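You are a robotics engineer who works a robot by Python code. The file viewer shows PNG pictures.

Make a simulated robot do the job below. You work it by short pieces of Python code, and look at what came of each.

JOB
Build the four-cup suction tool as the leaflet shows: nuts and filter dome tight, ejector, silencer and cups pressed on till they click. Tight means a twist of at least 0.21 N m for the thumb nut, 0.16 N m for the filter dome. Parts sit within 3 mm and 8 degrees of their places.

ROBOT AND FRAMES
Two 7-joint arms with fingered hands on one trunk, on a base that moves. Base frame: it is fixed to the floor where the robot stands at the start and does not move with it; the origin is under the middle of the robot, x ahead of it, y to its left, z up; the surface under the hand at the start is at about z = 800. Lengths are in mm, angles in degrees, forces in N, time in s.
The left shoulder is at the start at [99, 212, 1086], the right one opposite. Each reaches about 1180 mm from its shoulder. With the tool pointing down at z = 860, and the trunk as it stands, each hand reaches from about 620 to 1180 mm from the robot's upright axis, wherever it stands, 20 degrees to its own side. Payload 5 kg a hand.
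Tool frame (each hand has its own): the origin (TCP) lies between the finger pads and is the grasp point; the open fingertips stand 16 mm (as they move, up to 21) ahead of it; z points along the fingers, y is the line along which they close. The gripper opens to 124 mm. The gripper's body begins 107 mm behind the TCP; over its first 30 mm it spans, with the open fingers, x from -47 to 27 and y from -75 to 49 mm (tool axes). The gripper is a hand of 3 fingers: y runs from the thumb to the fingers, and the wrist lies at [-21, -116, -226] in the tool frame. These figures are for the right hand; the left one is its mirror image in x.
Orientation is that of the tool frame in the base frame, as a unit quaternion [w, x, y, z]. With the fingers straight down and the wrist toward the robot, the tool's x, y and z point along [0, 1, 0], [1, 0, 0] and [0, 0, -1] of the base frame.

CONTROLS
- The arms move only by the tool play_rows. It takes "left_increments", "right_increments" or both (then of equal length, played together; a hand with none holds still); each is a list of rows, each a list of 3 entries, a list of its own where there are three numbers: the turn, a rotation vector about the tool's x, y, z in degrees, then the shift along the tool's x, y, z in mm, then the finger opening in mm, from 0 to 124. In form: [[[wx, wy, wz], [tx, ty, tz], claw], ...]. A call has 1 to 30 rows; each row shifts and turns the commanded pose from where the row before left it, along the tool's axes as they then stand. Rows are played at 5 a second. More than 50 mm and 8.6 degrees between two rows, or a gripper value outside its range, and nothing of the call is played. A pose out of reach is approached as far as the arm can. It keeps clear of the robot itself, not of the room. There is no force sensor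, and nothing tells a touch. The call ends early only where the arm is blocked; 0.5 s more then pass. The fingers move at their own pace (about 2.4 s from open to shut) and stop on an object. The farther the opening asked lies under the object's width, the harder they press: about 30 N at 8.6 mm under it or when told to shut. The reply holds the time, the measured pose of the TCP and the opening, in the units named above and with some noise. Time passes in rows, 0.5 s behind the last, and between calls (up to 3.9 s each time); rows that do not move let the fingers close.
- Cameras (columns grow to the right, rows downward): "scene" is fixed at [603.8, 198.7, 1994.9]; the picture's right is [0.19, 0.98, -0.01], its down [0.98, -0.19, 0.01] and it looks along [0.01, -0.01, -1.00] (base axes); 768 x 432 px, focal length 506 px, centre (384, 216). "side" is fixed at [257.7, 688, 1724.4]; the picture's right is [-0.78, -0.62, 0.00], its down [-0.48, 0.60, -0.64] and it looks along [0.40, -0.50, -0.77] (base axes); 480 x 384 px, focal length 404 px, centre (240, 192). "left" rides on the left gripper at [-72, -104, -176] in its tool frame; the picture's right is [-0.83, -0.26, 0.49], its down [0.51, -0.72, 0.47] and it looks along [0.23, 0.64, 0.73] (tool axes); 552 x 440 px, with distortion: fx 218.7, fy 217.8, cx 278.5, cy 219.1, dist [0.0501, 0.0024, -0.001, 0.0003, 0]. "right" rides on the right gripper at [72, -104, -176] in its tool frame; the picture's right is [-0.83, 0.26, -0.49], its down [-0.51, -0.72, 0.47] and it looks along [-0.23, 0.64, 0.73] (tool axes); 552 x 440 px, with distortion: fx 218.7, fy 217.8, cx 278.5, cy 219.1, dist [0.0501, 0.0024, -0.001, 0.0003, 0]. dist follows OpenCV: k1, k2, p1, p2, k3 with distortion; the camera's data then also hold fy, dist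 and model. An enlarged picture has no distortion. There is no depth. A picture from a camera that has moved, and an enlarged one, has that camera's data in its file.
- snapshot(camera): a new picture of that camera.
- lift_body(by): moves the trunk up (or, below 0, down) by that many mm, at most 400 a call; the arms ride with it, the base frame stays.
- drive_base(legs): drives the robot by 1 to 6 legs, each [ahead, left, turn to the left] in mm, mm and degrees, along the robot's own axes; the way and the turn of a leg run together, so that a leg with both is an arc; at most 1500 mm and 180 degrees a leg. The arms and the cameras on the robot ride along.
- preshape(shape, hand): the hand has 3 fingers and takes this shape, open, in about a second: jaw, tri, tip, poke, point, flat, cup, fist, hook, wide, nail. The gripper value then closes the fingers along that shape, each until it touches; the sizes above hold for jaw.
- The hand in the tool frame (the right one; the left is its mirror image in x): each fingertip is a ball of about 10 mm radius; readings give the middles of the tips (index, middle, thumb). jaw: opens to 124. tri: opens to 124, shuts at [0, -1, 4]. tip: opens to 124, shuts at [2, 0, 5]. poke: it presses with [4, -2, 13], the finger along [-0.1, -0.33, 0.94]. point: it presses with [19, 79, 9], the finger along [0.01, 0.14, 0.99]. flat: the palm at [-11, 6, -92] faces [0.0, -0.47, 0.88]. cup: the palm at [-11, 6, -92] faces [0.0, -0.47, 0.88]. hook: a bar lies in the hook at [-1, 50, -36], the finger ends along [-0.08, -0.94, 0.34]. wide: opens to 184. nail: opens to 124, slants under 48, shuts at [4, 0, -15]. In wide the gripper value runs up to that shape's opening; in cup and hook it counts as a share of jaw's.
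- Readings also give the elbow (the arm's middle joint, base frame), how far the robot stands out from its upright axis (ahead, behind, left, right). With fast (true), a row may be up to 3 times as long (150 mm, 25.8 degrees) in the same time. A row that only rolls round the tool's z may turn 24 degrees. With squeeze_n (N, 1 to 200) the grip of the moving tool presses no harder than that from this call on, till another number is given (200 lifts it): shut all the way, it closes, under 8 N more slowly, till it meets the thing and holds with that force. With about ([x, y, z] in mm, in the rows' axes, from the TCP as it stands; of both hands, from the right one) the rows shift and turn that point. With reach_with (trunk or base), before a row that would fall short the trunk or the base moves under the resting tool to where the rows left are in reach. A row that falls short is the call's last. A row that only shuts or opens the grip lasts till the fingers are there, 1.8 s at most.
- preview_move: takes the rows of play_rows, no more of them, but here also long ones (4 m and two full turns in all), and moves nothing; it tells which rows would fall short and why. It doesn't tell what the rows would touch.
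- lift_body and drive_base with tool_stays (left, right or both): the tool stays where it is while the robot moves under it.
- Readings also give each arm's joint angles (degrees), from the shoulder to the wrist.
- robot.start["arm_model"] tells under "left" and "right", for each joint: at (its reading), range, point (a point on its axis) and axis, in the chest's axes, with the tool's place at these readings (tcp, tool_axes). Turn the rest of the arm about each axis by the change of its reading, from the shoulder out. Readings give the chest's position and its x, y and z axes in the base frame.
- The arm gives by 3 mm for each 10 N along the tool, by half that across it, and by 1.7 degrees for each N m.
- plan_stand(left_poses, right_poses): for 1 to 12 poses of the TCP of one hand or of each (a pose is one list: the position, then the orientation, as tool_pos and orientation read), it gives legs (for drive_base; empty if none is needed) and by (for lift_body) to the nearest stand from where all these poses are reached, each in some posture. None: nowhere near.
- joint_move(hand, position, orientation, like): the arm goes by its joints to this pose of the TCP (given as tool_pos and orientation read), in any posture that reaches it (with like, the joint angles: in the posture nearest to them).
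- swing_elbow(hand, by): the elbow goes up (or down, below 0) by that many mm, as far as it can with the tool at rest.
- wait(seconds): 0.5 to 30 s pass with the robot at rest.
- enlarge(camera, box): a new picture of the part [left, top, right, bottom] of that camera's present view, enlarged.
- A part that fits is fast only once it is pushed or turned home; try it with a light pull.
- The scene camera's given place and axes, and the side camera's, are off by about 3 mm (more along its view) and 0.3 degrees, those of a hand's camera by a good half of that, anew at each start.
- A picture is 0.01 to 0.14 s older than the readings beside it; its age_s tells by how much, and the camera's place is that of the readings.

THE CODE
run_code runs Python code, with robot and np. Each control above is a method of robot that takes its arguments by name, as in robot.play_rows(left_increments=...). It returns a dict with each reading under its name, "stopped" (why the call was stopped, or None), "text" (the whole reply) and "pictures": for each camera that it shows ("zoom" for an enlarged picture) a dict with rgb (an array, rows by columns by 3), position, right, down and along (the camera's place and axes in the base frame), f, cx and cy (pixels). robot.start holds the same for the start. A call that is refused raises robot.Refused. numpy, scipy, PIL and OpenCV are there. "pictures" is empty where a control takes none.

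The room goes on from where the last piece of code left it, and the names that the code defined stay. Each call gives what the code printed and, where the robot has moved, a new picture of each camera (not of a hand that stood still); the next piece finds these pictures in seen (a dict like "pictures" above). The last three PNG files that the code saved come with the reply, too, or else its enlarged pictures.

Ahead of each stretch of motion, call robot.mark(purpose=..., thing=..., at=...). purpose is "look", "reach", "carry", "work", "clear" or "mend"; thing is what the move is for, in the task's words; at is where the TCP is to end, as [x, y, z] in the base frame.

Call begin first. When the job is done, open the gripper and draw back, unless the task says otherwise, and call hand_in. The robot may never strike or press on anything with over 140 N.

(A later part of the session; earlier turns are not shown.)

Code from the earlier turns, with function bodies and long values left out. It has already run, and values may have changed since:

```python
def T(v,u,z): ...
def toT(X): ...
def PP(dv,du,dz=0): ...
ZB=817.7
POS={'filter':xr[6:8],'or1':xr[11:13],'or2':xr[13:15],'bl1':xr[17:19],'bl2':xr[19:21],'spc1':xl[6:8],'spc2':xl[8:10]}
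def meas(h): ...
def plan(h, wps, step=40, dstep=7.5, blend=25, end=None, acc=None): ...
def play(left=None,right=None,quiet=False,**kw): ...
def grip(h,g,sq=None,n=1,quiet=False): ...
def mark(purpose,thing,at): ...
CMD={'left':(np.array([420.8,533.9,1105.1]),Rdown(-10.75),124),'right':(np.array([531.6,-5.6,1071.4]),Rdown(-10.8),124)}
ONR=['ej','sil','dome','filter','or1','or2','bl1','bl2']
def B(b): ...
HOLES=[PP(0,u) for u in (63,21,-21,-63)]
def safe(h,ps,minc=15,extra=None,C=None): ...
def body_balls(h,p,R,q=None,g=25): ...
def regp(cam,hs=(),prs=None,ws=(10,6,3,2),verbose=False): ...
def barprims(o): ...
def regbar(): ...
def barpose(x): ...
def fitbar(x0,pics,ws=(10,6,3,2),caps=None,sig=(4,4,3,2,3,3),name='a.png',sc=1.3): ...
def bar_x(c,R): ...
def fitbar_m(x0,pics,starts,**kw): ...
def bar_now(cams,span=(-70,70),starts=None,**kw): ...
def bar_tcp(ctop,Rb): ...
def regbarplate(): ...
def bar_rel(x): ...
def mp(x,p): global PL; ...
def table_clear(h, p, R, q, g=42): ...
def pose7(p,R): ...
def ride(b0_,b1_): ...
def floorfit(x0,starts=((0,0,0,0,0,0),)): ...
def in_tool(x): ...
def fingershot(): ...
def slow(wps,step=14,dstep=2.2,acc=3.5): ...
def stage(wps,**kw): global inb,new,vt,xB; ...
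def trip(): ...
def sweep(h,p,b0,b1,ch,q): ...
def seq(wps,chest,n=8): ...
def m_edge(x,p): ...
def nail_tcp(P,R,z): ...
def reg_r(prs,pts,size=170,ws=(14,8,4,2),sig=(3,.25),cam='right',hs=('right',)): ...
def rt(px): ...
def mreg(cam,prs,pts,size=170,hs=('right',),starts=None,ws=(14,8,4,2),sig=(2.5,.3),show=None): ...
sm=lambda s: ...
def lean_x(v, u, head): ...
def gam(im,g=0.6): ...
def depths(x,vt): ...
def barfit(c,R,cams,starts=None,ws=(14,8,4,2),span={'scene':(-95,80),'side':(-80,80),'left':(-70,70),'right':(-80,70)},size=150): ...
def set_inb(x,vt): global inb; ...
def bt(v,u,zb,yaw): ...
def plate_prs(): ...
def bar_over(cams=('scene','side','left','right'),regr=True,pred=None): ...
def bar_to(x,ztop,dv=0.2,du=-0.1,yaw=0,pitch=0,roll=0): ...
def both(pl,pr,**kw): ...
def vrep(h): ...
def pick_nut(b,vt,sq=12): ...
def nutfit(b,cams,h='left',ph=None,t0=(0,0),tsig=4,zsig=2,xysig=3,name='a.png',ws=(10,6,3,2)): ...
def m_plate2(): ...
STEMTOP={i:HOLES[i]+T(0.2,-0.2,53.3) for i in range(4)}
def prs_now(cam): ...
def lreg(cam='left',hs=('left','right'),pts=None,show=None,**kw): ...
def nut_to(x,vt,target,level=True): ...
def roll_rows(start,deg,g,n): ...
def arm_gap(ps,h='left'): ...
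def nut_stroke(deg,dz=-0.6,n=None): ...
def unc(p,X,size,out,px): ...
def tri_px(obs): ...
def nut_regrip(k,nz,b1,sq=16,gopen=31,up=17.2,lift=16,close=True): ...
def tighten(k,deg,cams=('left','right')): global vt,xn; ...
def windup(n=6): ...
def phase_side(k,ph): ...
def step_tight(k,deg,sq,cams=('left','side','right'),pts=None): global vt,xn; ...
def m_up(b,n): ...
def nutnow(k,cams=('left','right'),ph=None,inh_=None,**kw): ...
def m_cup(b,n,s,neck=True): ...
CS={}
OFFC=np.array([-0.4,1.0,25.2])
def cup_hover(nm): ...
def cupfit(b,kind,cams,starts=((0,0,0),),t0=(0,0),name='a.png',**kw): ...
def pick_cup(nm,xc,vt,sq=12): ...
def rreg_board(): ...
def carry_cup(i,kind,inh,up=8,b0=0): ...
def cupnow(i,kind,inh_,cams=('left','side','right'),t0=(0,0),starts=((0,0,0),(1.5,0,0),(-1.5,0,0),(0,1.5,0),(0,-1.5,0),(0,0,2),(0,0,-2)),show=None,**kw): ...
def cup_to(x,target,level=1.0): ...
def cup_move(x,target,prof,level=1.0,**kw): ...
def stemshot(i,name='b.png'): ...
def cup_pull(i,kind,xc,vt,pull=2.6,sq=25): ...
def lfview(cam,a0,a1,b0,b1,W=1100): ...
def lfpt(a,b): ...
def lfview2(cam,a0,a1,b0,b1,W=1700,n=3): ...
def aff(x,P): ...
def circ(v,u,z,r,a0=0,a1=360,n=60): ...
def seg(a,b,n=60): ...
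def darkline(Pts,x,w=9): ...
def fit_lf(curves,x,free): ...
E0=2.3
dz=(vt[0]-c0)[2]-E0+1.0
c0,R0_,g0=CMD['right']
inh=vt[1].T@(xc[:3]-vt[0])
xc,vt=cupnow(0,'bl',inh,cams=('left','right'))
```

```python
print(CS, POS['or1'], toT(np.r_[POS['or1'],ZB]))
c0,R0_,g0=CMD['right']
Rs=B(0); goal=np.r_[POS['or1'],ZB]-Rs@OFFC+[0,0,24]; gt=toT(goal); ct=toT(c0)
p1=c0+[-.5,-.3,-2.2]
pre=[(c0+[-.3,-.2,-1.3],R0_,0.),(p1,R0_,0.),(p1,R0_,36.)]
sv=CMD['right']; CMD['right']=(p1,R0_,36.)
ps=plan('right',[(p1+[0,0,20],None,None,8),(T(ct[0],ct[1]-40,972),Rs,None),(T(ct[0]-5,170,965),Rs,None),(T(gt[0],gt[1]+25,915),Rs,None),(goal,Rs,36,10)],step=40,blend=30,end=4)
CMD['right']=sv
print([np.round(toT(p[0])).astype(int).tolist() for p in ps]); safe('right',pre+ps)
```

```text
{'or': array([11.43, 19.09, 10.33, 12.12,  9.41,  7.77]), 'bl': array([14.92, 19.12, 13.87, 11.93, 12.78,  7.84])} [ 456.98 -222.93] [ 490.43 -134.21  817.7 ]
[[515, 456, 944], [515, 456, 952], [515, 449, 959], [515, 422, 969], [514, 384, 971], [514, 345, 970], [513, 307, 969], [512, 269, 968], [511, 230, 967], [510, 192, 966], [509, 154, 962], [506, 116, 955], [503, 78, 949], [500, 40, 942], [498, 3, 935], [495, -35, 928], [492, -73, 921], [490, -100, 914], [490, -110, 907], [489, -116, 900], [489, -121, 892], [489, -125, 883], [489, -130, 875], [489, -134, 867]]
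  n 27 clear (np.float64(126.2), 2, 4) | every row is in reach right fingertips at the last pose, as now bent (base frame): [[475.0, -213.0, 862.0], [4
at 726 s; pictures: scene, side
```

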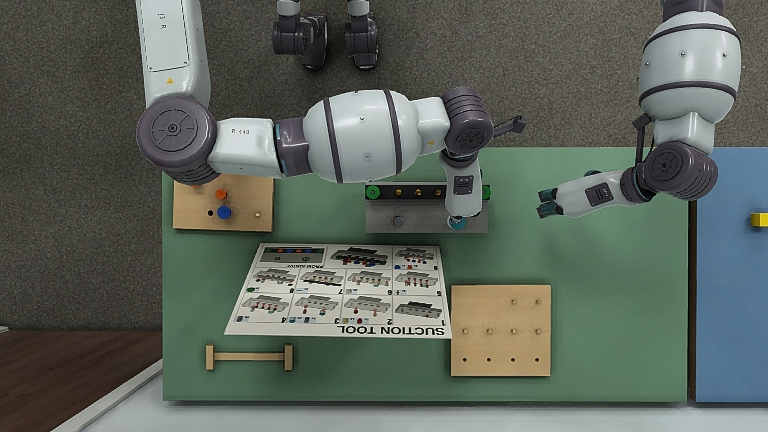

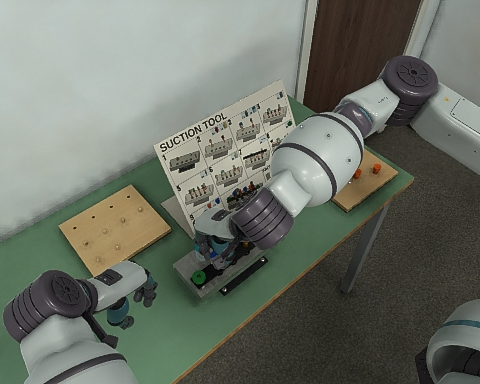

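```python
def leave_to(nm,Rs,gop,grel=36.,dn=2.2,dxy=(0,0),top=972):
    c0,R0_,g0=CMD['right']
    goal=np.r_[POS[nm],ZB]-Rs@OFFC+[0,0,24]; gt=toT(goal); ct=toT(c0)
    p1=c0+[dxy[0],dxy[1],-dn]
    pre=[(c0+(p1-c0)*.6,R0_,0.),(p1,R0_,0.),(p1,R0_,grel)]
    sv=CMD['right']; CMD['right']=(p1,R0_,grel)
    um=min(170,ct[1]-90)
    ps=plan('right',[(p1+[0,0,28],None,None,9),(T(ct[0],ct[1]-40,top),B(0),None),(T(ct[0]-5,um,965),B(0),None),(T(gt[0],gt[1]+25,915),Rs,gop),(goal,Rs,gop,10)],step=40,blend=26,end=4)
    CMD['right']=sv
    print([np.round(toT(p[0])).astype(int).tolist() for p in ps]); safe('right',pre+ps)
    return pre,ps,goal
pre,ps,goal=leave_to('or1',B(0),36.,dxy=(-.5,-.3))
mark('clear','blue cup',ps[2][0]); play(right=pre+ps[:3],quiet=True) if False else None
play(right=pre)
mark('reach','orange cup',goal-[0,0,24]); play(right=ps)
xc,vt=cup_hover('or1')
```

```text
[[515, 456, 945], [515, 456, 954], [515, 453, 962], [515, 435, 969], [515, 398, 971], [514, 359, 970], [513, 319, 969], [512, 280, 968], [512, 241, 967], [511, 202, 966], [509, 163, 963], [507, 124, 957], [504, 86, 950], [501, 48, 943], [498, 9, 936], [495, -29, 929], [492, -68, 922], [490, -98, 915], [490, -109, 908], [489, -116, 901], [489, -121, 892], [489, -125, 884], [489, -130, 875], [489, -134, 867]]
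  n 27 clear (np.float64(126.2), 2, 4) | every row is in reach right fingertips at the last pose, as now bent (base frame): [[475.0, -212.0, 862.0], [4
right t727.2 pos [592.2 351.8 939.5] yaw -10.7 err [ 1.79 -0.97  2.96] [-0.06 -0.08 -0.01] w 36.8 tips [[12.6, 29.1, 5.4], [-11.7, 27.6, 5.1], [-0.6, -29.9, 2.6]] q [139, -5, -92, 95, 68, -90, 101]
right t732.4 pos [ 456.3 -222.   867.1] yaw -11.0 err [0.23 0.35 0.2 ] [-0.03 -0.32 -0.26] w 36.8 tips [[12.6, 29.1, 5.4], [-11.7, 27.6, 5.1], [-0.1, -28.8, 3.2]] q [134, 74, -98, 139, 56, -74, 71]
   right scores [302, 302, 302] adj [-1.32  1.68  0.35 -0.06 -0.12 -0.03]
  right vt-cmd [-0.46 -1.49 -0.06] rot [ 0.13 -0.23 -0.31]
  scores [196]
  cup [-0.05  0.08  0.  ] in tool [ 1.03  1.23 49.15]
at 732 s; pictures: scene, right, side, a.png
```

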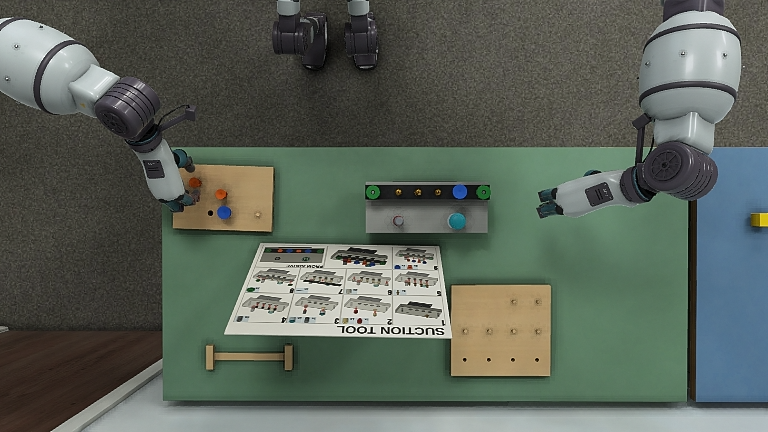

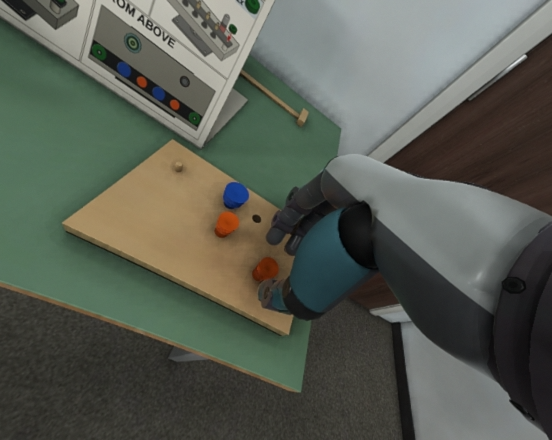

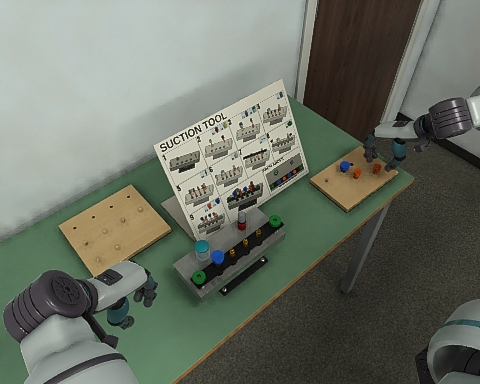

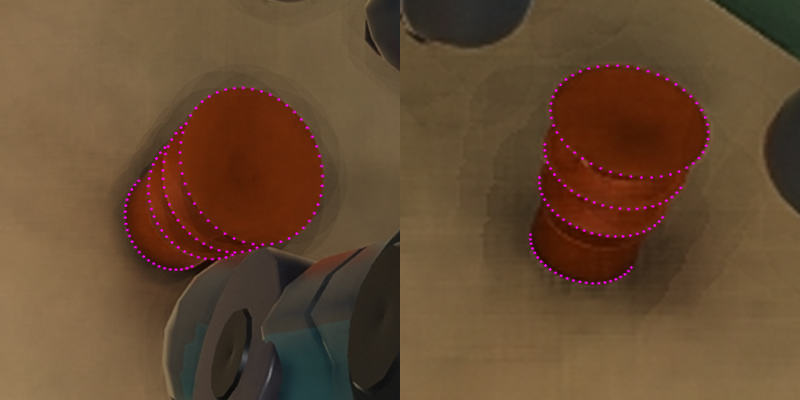

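```python
lreg('left',pts=[PP(25,-90,10),PP(25,70,10)],starts=[np.array([0,-1.3,1.4]),np.zeros(3)])
x0=cupfit(np.r_[STEMTOP[0][:2],915.7],'bl',('left','side','scene'),starts=((0,0,0),(1,0,0),(0,1,0),(0,0,1.5),(0,0,-1.5)),zsig=2,tsig=4)
print('cup0',toT(x0[:3]-STEMTOP[0])[:2],x0[2]-870,x0[3:5]); XC={0:x0}
import shutil; shutil.copy('a.png','b.png')
xc,vt=pick_cup('or1',xc,vt,sq=12); print(meas('right')[0])
```

```text
left scores [516, 516] adj [ 0.21 -0.42  0.01 -0.05  0.03  0.04]
  scores [260, 260, 260, 260, 260]
cup0 [-0.41  0.24] 45.992455293127705 [-0.24  0.08]
move [  0.41   1.58 -23.94]
(np.float64(162.7), 5, 3)
right t735.3 pos [ 458.6 -220.7  841.8] yaw -11.0 err [ 1.83  0.18 -1.16] [ 0.1  -0.56 -0.26] w 13.1 tips [[12.5, 11.0, 5.0], [-11.9, 14.6, 4.8], [-0.2, -20.7, 3.3]] q [134, 73, -102, 139, 52, -72, 73]
   right scores [163, 163, 163] adj [-0.05 -0.84  0.98  0.01 -0.03  0.06]
  right vt-cmd [ 0.8  -0.52 -0.25] rot [ 0.24 -0.5  -0.31]
  scores [134, 133, 133, 133, 131]
  cup [-2.38  0.88  1.86] [1.18 0.32] in tool [-0.58 -2.74 23.14] [-0.02  0.01 -1.  ]
[ 458.6 -220.7  841.8]
at 735 s; pictures: scene, right, side, b.png, a.png
```

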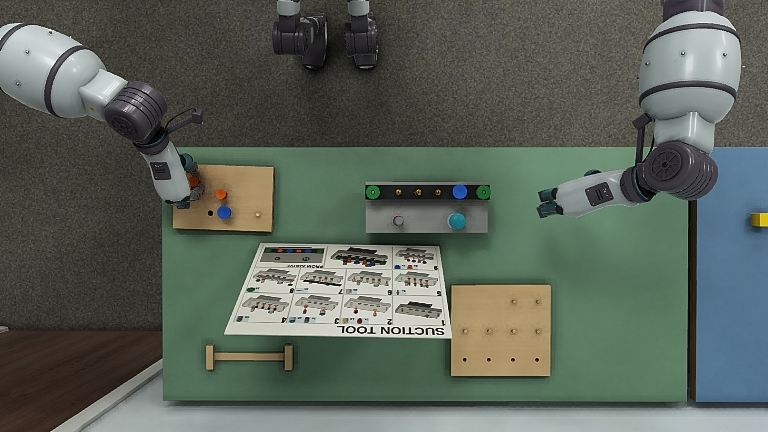

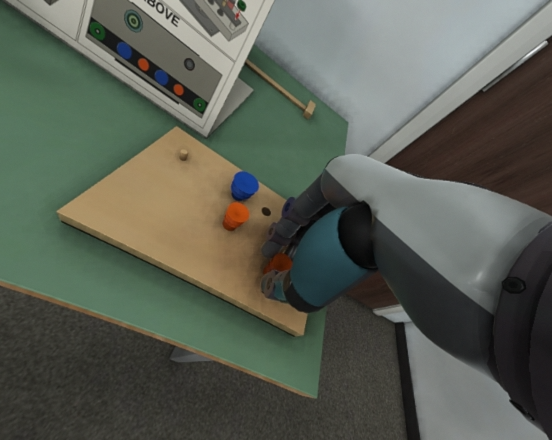

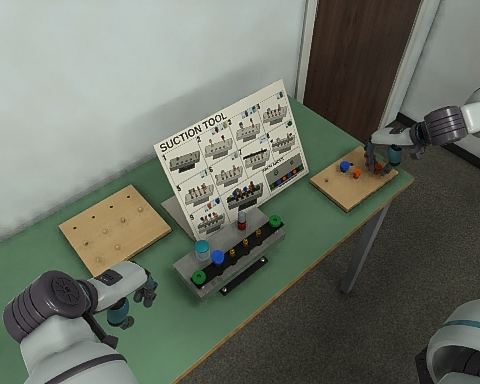

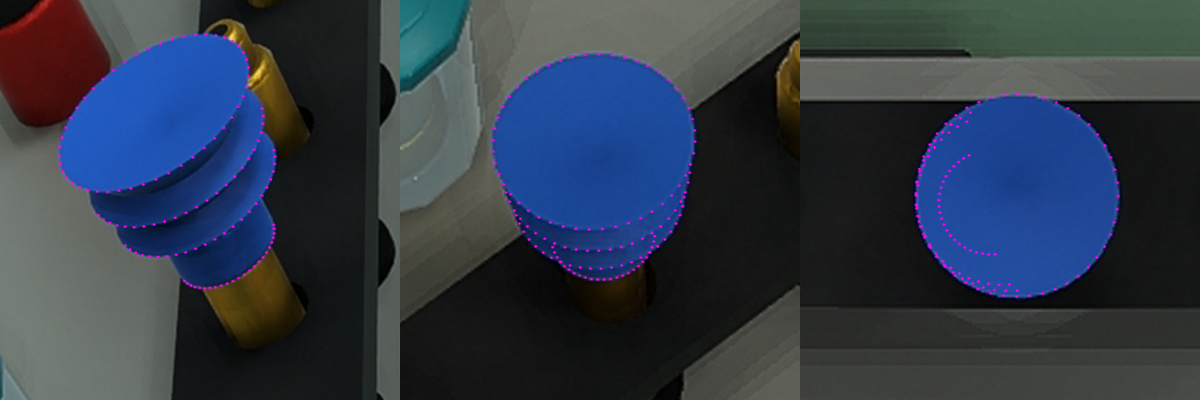

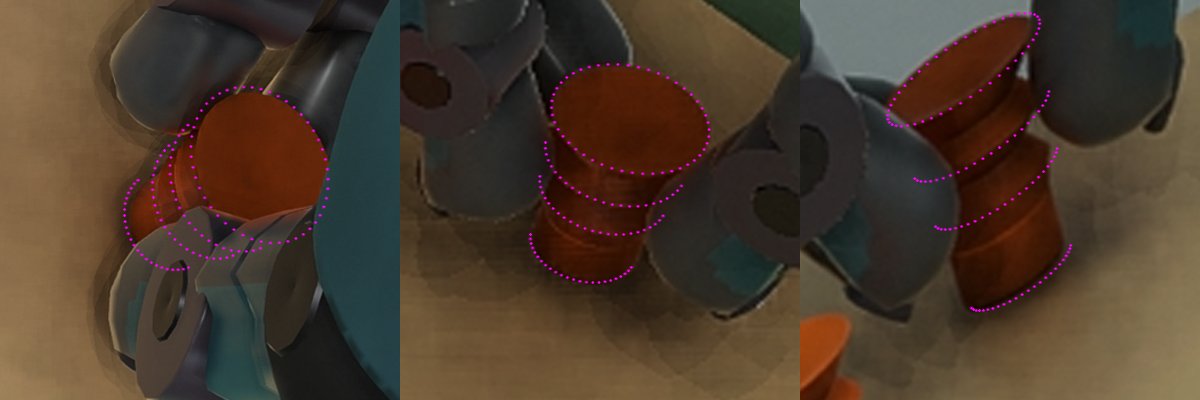

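```python
grip('right',0,n=2)
inh=np.array([-.4,-1.0,24.6])
carry_cup(1,'or',inh,up=8)
xc,vt=cupnow(1,'or',inh,cams=('left','right','side')); print('E0 now',(vt[0]-CMD['right'][0])[2]); stemshot(1)
```

```text
right t735.8 pos [ 458.5 -220.7  841.9] yaw -11.0 err [ 1.73  0.18 -1.06] [ 0.1  -0.56 -0.26] w 11.0 tips [[12.3, 11.8, 5.9], [-11.9, 14.6, 4.8], [1.1, -18.8, 3.1]] q [134, 73, -102, 139, 52, -72, 73]
[[490, -132, 851], [490, -132, 859], [492, -127, 881], [496, -111, 911], [498, -77, 921], [501, -43, 928], [503, -8, 935], [506, 26, 942], [508, 61, 949], [511, 95, 957], [513, 130, 964], [515, 164, 970], [516, 199, 972], [516, 235, 972], [516, 270, 972], [516, 305, 972], [516, 340, 972], [516, 376, 972], [516, 400, 971], [516, 407, 967], [516, 411, 962], [516, 414, 956]]
  n 22 clear (np.float64(145.6), 6, 3) | every row is in reach right fingertips at the last pose, as now bent (base frame): [[600.0, 320.0, 952.0], [59
arm gap 156.78319988504856
right t740.7 pos [585.3 311.1 957. ] yaw -10.9 err [ 1.48 -0.02  0.87] [ 0.13 -0.34 -0.17] w 11.2 tips [[11.9, 11.5, 3.6], [-11.9, 14.6, 4.8], [0.3, -17.6, 3.4]] q [142, -1, -92, 101, 68, -92, 102]
   left scores [514, 514] adj [ 0.37 -0.28  0.37 -0.03  0.01  0.05]
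   right scores [605, 605, 605, 605] adj [-1.01  0.   -0.16 -0.06 -0.07 -0.01]
  right vt-cmd [ 1.1  -0.36  2.3 ] rot [ 0.16 -0.24 -0.18]
  scores [127, 126, 125, 125, 76, 69, 64]
  cup-stem [ 1.47 -1.68] z 63.85 tilt [3.01 1.56] in tool [-1.8  -0.71 24.57] [-0.04  0.04 -1.  ]
E0 now 2.3004852088710095
at 741 s; pictures: scene, right, side, a.png, b.png
```

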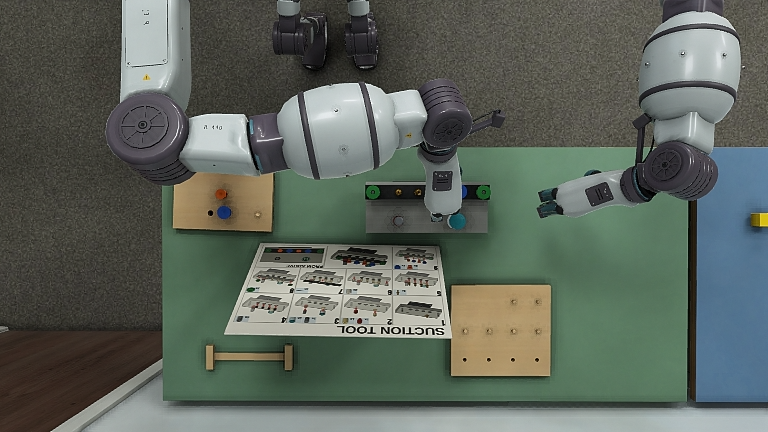

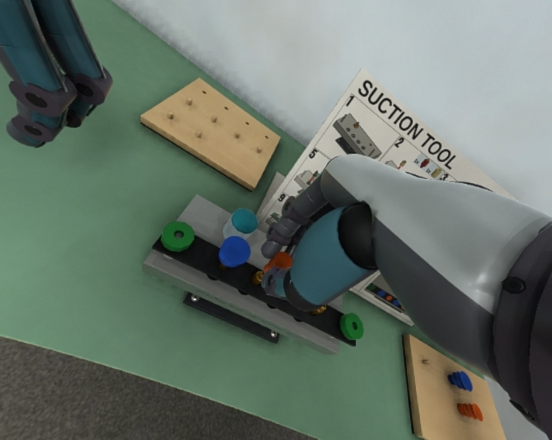

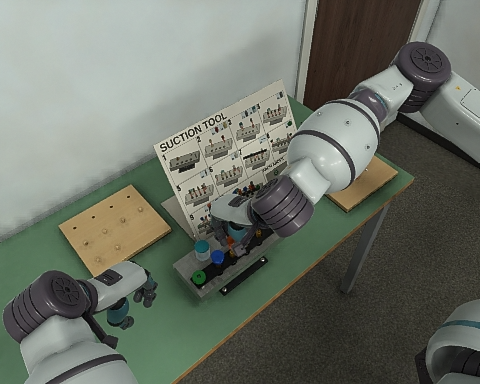

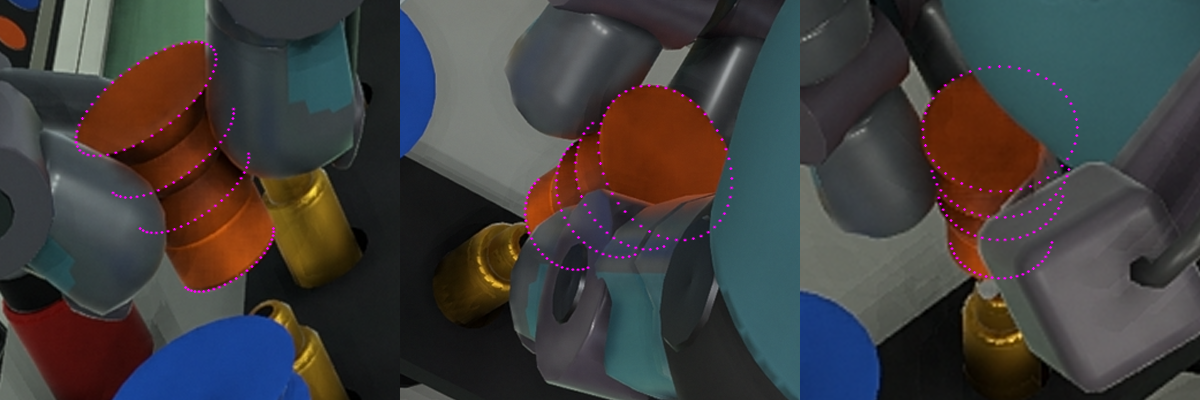

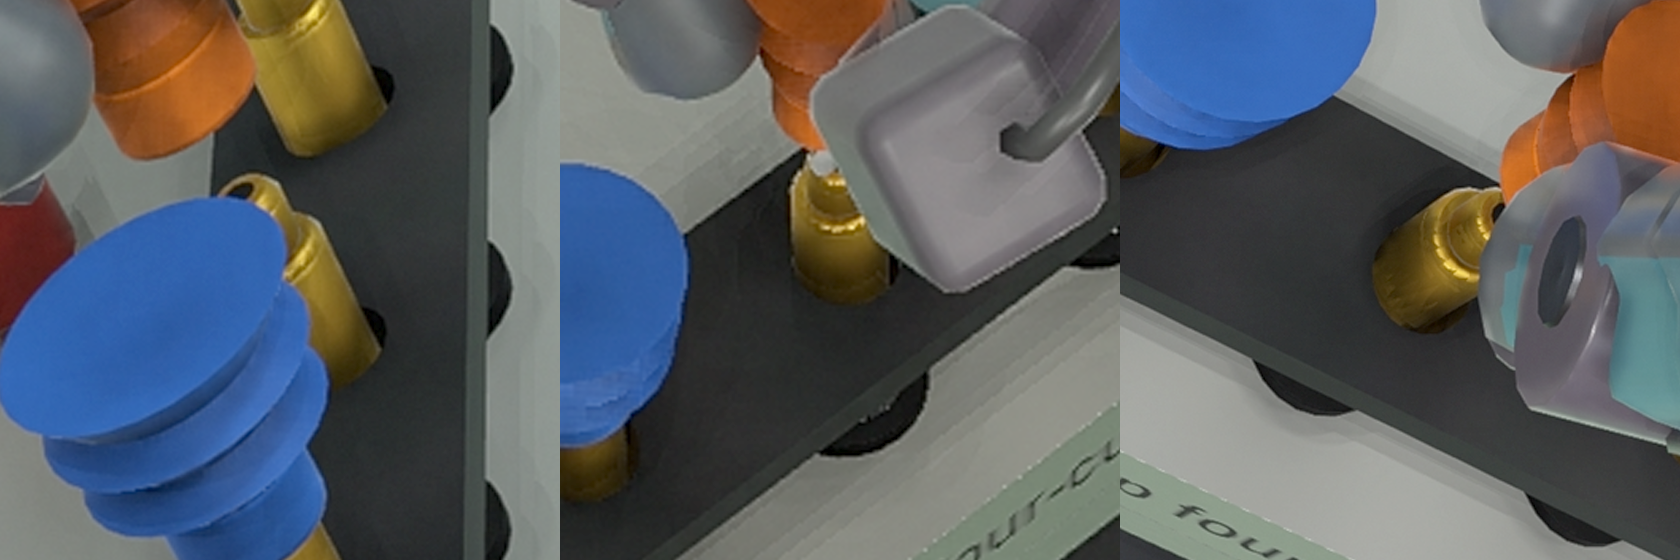

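```python
inh=vt[1].T@(xc[:3]-vt[0]); PROF=((.4,.15),(.8,.42),(1,.7),(1,.9),(1,1))
cup_move(xc,STEMTOP[1]+[0,0,1.8],PROF,level=.9)
xc,vt=cupnow(1,'or',inh,cams=('left','right','side')); print('E0 now',(vt[0]-CMD['right'][0])[2]); stemshot(1); print(toT(STEMTOP[1]-HOLES[1]),toT(STEMTOP[0]-HOLES[0]))
```

```text
right t742.1 pos [584.8 314.2 949.4] yaw -10.8 err [2.66 0.11 1.93] [ 0.36 -0.25 -0.16] w 11.2 tips [[11.9, 11.5, 3.6], [-11.9, 14.6, 4.8], [0.3, -17.6, 3.4]] q [142, -3, -94, 100, 67, -94, 102]
   left scores [488, 488] adj [ 0.43 -0.42  0.42 -0.03  0.    0.05]
   right scores [632, 631, 631, 631] adj [ 0.07  0.62 -1.1  -0.03 -0.03 -0.03]
  right vt-cmd [ 1.37 -0.07  2.35] rot [ 0.37 -0.13 -0.15]
  scores [121, 121, 121, 121, 121, 121, 120]
  cup-stem [0.28 0.29] z 55.26 tilt [0.5  0.22] in tool [-1.79 -0.71 24.63] [-0.04  0.04 -1.  ]
E0 now 2.3502111347278287
[-0.09 -0.25 53.53] [ 0.04 -0.33 53.47]
at 742 s; pictures: scene, right, side, a.png, b.png
```

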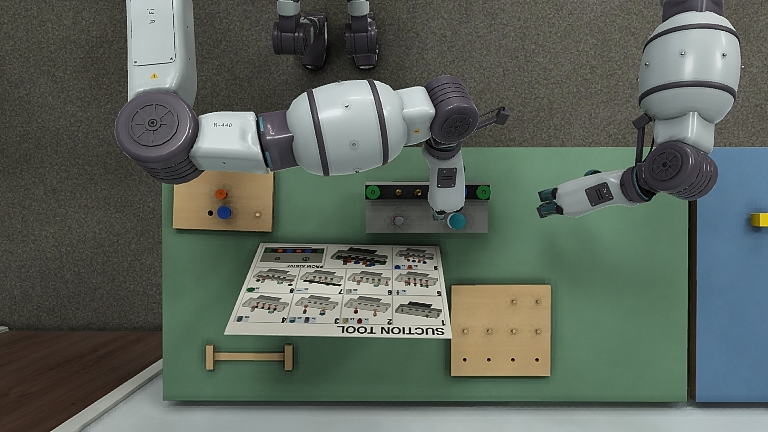

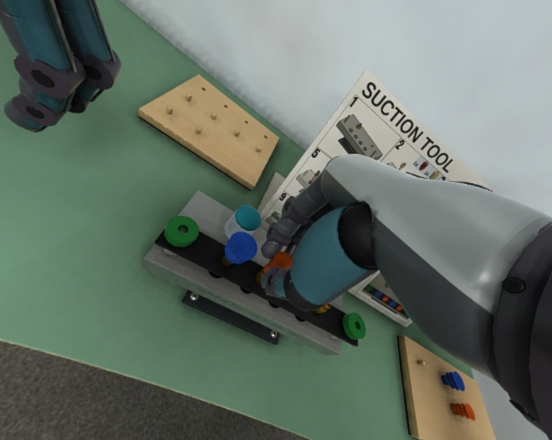

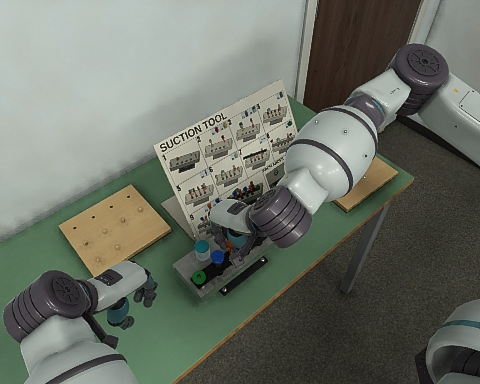

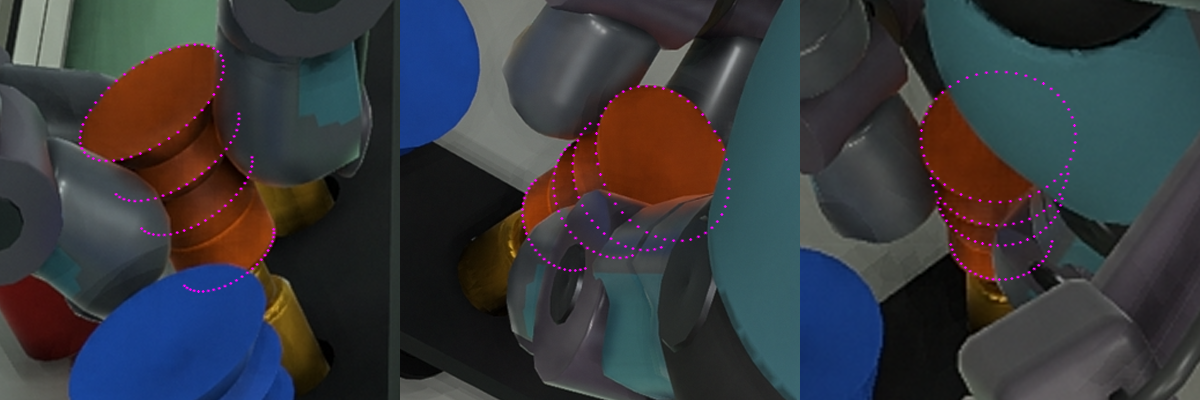

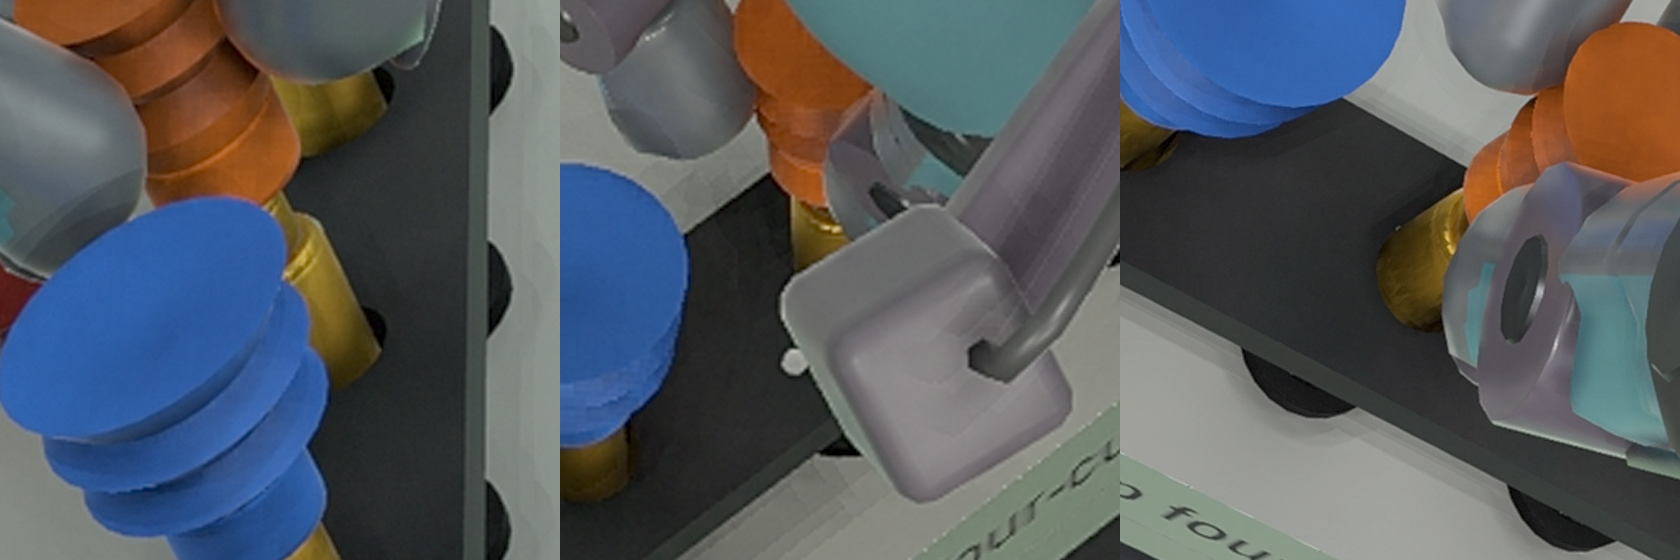

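```python
inh=vt[1].T@(xc[:3]-vt[0]); E0=2.35
def cup_down(i,xc,z=46.0,sq=25):
    d=xc[2]-870-z; n=int(np.ceil(d/1.4))
    prof=[(min(1,(k+1)/2),(k+1)/n) for k in range(n)]
    cup_move(xc,np.r_[STEMTOP[i][:2],870+z],prof,level=.7,squeeze_n=sq)
cup_down(1,xc)
xc,vt=cupnow(1,'or',inh,cams=('left','right','side')); print('force ~',((vt[0]-CMD['right'][0])[2]-E0)/.3); stemshot(1)
```

```text
right t743.7 pos [583.8 313.7 940.6] yaw -10.8 err [ 2.05 -0.29  2.41] [ 0.08  0.12 -0.1 ] w 10.8 tips [[12.0, 10.6, 4.4], [-11.9, 14.6, 4.8], [-0.3, -17.1, 3.4]] q [142, -3, -95, 100, 67, -93, 103]
   left scores [479, 479] adj [ 0.33 -0.36  0.38 -0.03  0.    0.05]
   right scores [621, 620, 620, 620] adj [-0.31 -0.06 -0.45 -0.06 -0.04 -0.1 ]
  right vt-cmd [ 1.32 -0.13  2.91] rot [ 0.27  0.12 -0.12]
  scores [115, 115, 113, 113, 113, 113, 112]
  cup-stem [ 0.22 -0.42] z 46.98 tilt [-0.42 -0.41] in tool [-2.08 -0.34 24.24] [-0.04  0.03 -1.  ]
force ~ 1.880285211390249
at 744 s; pictures: scene, right, side, a.png, b.png
```

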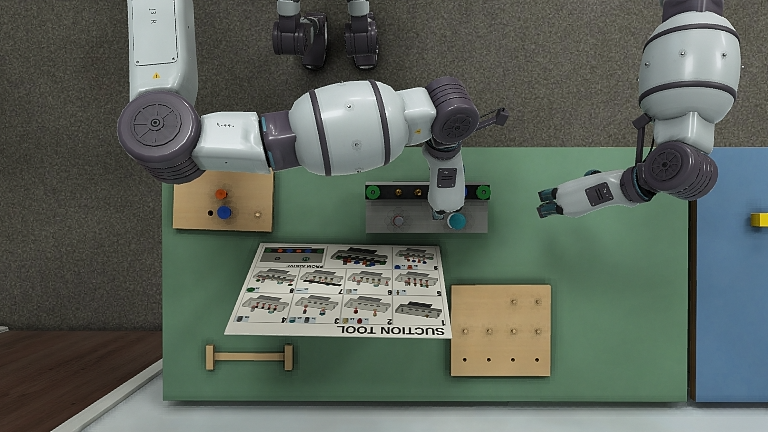

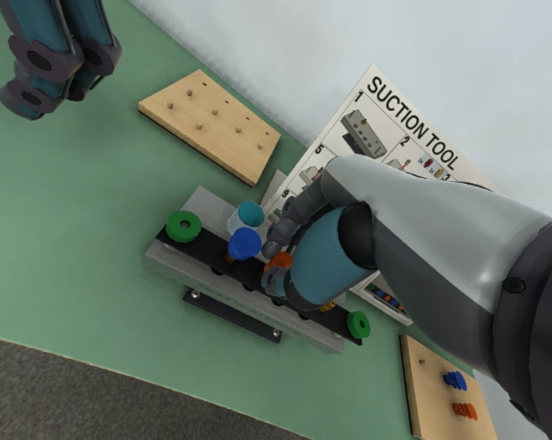

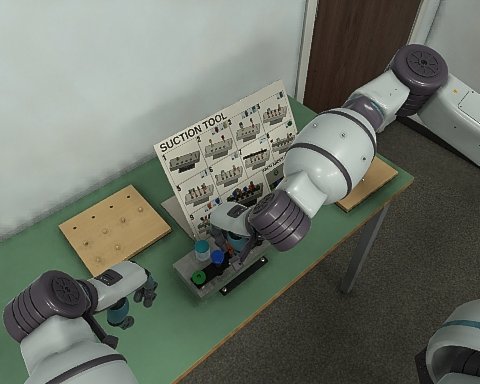

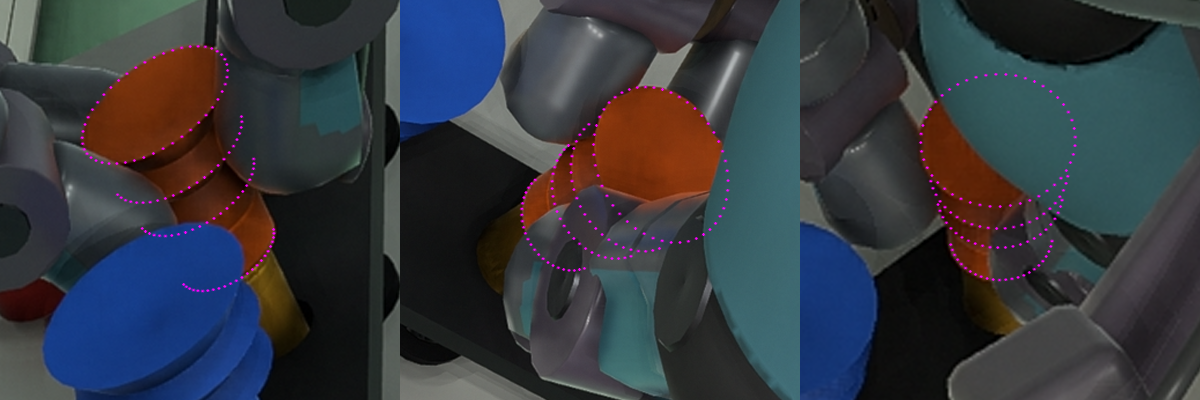

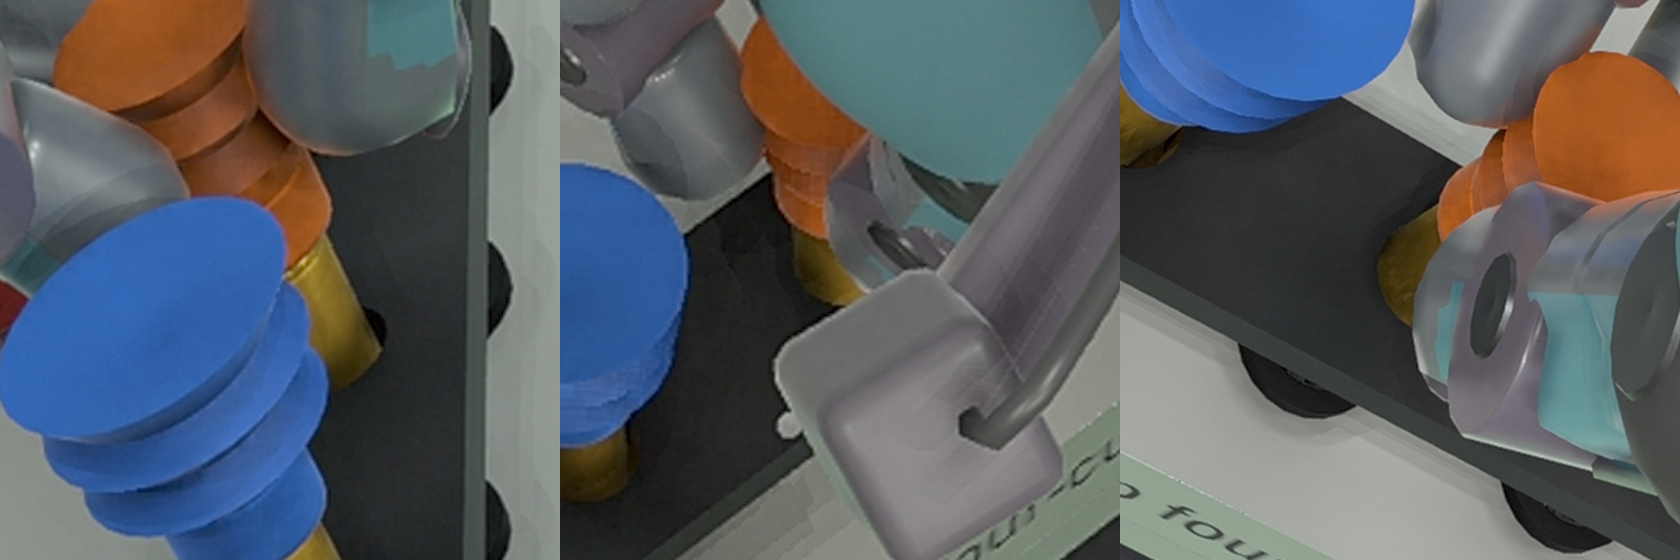

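```python
def cup_press(i,kind,xc,vt,F=35,sq=50):
    c0,R0_,g0=CMD['right']; inh=vt[1].T@(xc[:3]-vt[0])
    d=(xc[2]-915.75)+F*.3-((vt[0]-c0)[2]-E0)+1.0
    mark('work',{'bl':'blue cup','or':'orange cup'}[kind],c0-[0,0,d])
    play(right=[(c0-[0,0,d*s],R0_,g0) for s in (.1,.25,.42,.6,.78,.92,1,1)],squeeze_n=sq)
    x,v=cupnow(i,kind,inh-[0,0,.8],cams=('left','right','side')); print('force ~',((v[0]-CMD['right'][0])[2]-E0)/.3); stemshot(i); return x,v
xc,vt=cup_press(1,'or',xc,vt)
```

```text
right t745.4 pos [582.7 314.7 937.4] yaw -10.7 err [ 0.95  0.71 11.38] [ 0.12 -0.29 -0.09] w 10.1 tips [[11.4, 7.6, 3.7], [-15.0, 15.3, 3.8], [-0.3, -15.1, 2.1]] q [139, -3, -92, 100, 64, -96, 102]
   left scores [486, 486] adj [ 0.88 -0.84  0.44 -0.03  0.03 -0.01]
   right scores [627, 627, 627, 627] adj [ 0.23 -1.18 -0.36  0.03 -0.09 -0.04]
  right vt-cmd [ 0.53  0.31 11.98] rot [ 0.33 -0.2  -0.08]
  scores [92, 91, 90, 90, 90, 59, 50]
  cup-stem [ 0.39 -0.94] z 45.70 tilt [1.03 0.31] in tool [-3.17  0.55 22.49] [-0.06  0.05 -1.  ]
force ~ 32.092774646856775
at 745 s; pictures: scene, right, side, a.png, b.png
```

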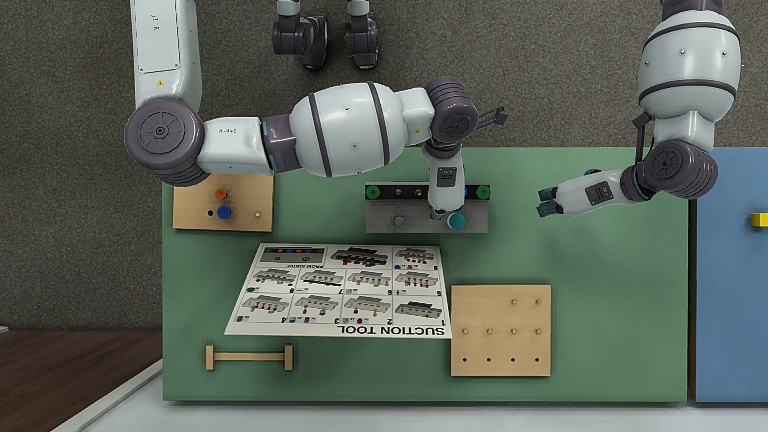

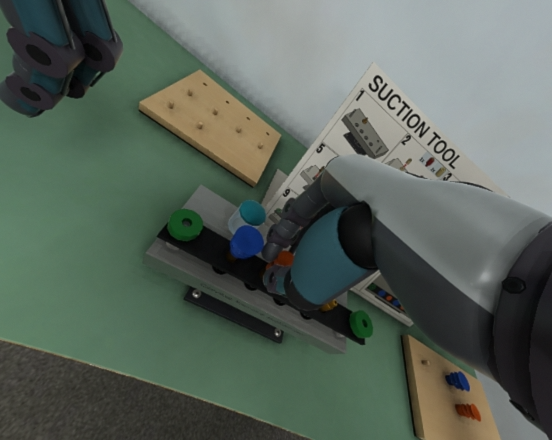

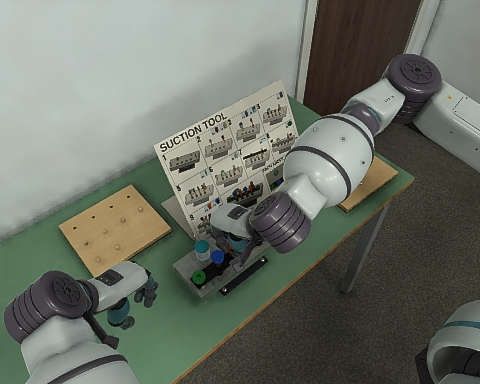

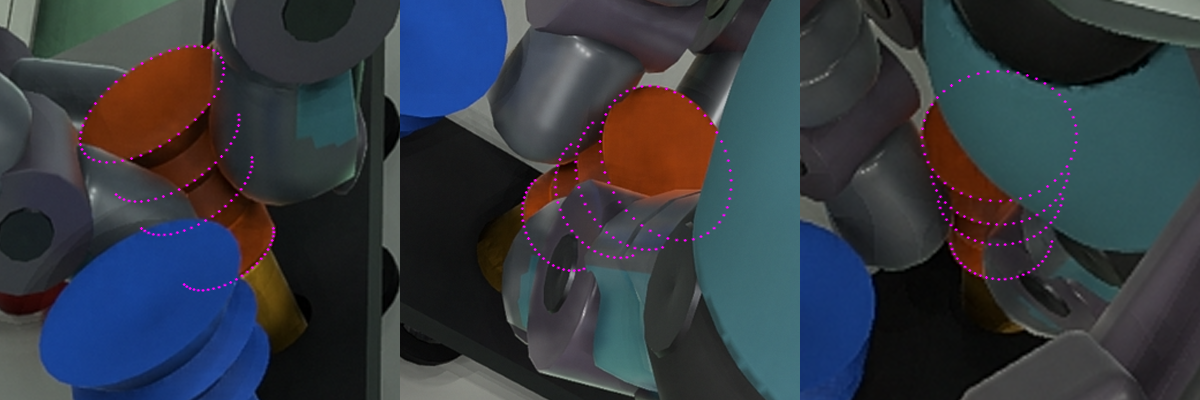

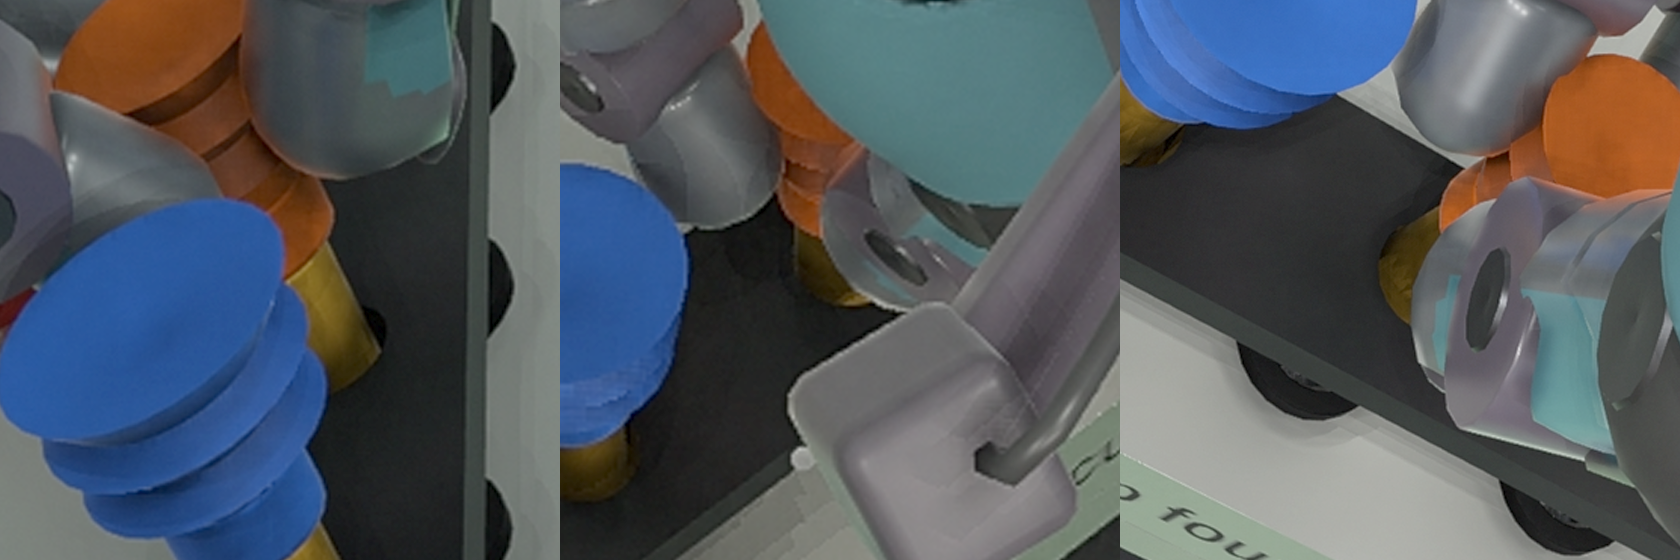

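```python
def cup_try(i,kind,xc,vt,pull=2.2,sq=20):
    c0,R0_,g0=CMD['right']; inh=vt[1].T@(xc[:3]-vt[0]); dz=(vt[0]-c0)[2]-E0+pull
    play(right=[(c0+[0,0,dz*s],R0_,g0) for s in (.15,.38,.6,.76,.88,.96,1,1)],squeeze_n=sq)
    x,v=cupnow(i,kind,inh+[0,0,.8],cams=('left','right','side')); print('force ~',((v[0]-CMD['right'][0])[2]-E0)/.3); stemshot(i); return x,v
xc,vt=cup_try(1,'or',xc,vt)
```

```text
right t747.1 pos [585.3 314.8 938.9] yaw -10.8 err [3.55 0.81 1.05] [ 0.06 -0.04 -0.17] w 9.1 tips [[13.4, 8.3, 3.9], [-13.1, 15.7, 5.4], [1.3, -16.8, 2.4]] q [139, -3, -92, 100, 64, -96, 102]
   left scores [476, 476] adj [ 0.82 -1.7   1.03  0.09  0.04  0.02]
   right scores [631, 631, 631, 631] adj [ 0.36 -0.16  0.2   0.03 -0.12 -0.03]
  right vt-cmd [ 1.1  -0.27  1.97] rot [ 0.07 -0.   -0.15]
  scores [95, 95, 95, 95, 95, 94, 94]
  cup-stem [ 0.94 -0.65] z 46.15 tilt [1.42 0.65] in tool [-2.12  0.55 23.83] [-0.07  0.05 -1.  ]
force ~ -1.2706650260398271
at 747 s; pictures: scene, side, a.png, b.png
```

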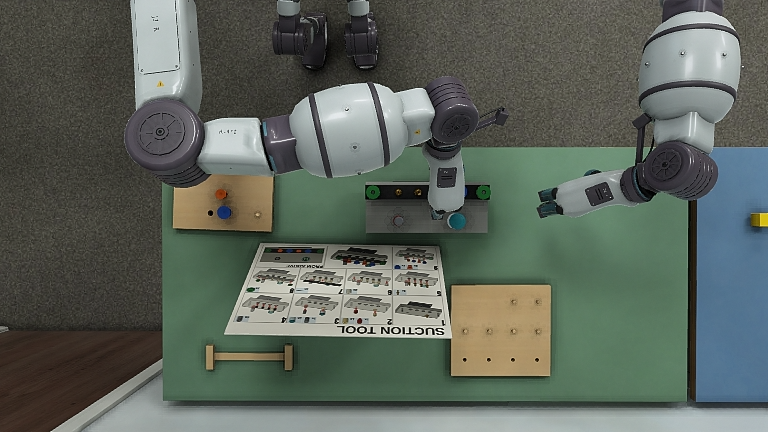

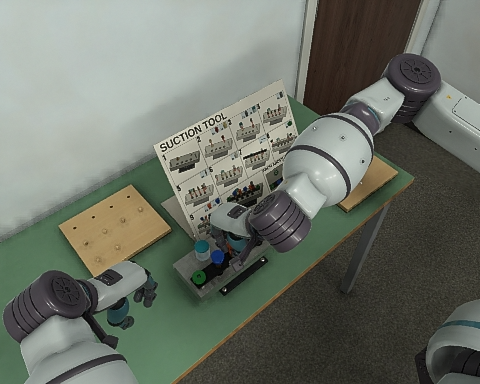

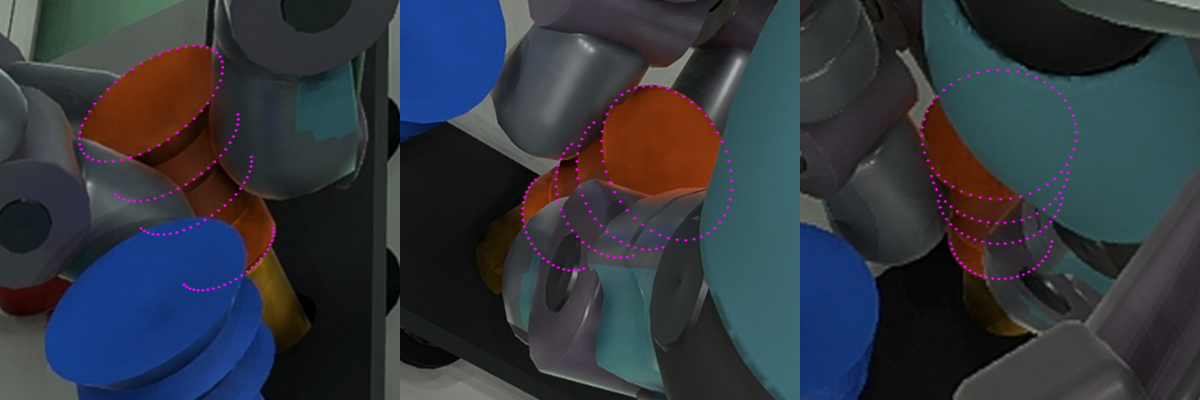

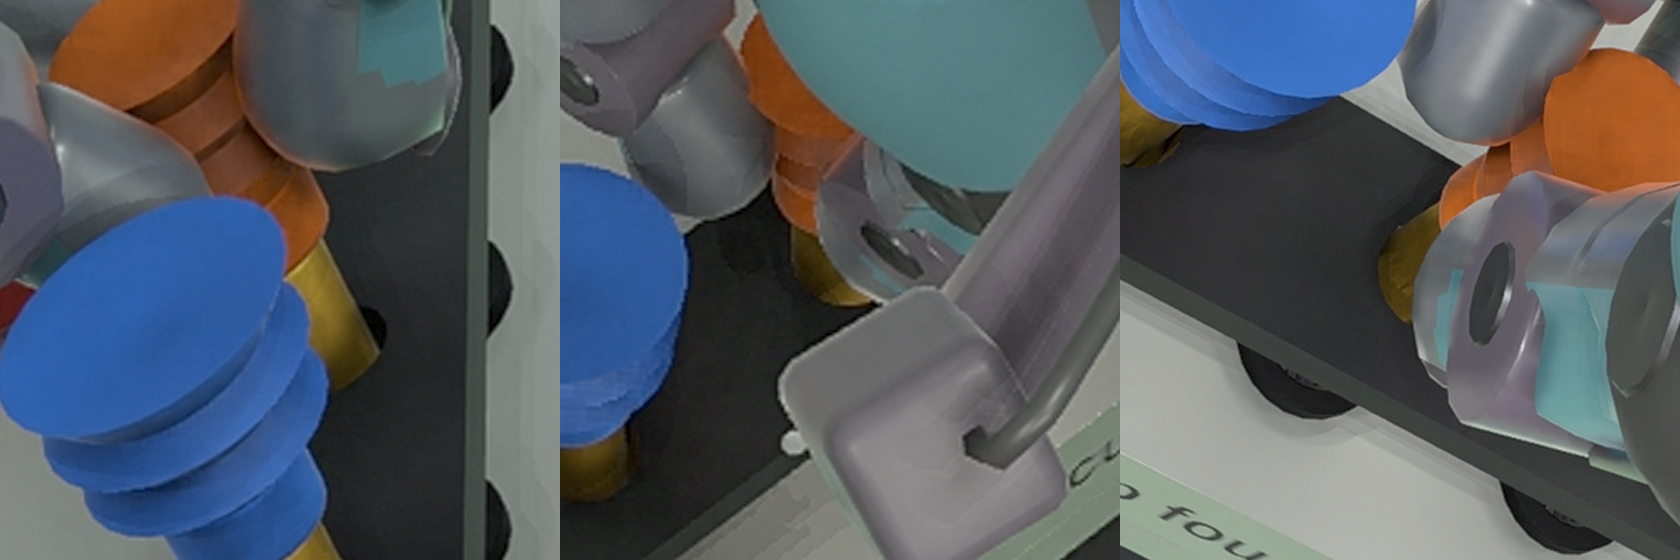

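```python
c0,R0_,g0=CMD['right']; inh=vt[1].T@(xc[:3]-vt[0])
play(right=[(c0+[0,0,d],R0_,g0) for d in (.6,1.1,1.1)],squeeze_n=20)
xc,vt=cupnow(1,'or',inh,cams=('left','right','side')); print('force ~',((vt[0]-CMD['right'][0])[2]-E0)/.3); stemshot(1)
print({k:toT(np.r_[POS[k],ZB]) for k in ONR})
```

```text
right t747.8 pos [585.4 314.7 939.2] yaw -10.8 err [3.65 0.71 0.25] [ 0.06 -0.04 -0.17] w 9.1 tips [[13.4, 8.3, 3.9], [-13.1, 15.7, 5.4], [1.3, -16.8, 2.4]] q [139, -3, -92, 100, 65, -96, 101]
   left scores [474, 473] adj [ 0.89 -1.78  1.04  0.08  0.04  0.02]
   right scores [639, 639, 639, 639] adj [ 0.5   0.08  0.24  0.05 -0.13 -0.01]
  right vt-cmd [ 1.22 -0.37  1.11] rot [ 0.09  0.03 -0.12]
  scores [94, 94, 94, 93, 93, 93, 93]
  cup-stem [ 0.95 -0.56] z 46.31 tilt [1.56 0.38] in tool [-1.93  0.45 23.9 ] [-0.07  0.05 -1.  ]
force ~ -4.130425775164896
{'or2': array([516.84, -73.85, 817.7 ]), 'bl1': array([558.52, -66.33, 817.7 ])}
at 748 s; pictures: scene, side, a.png, b.png
```

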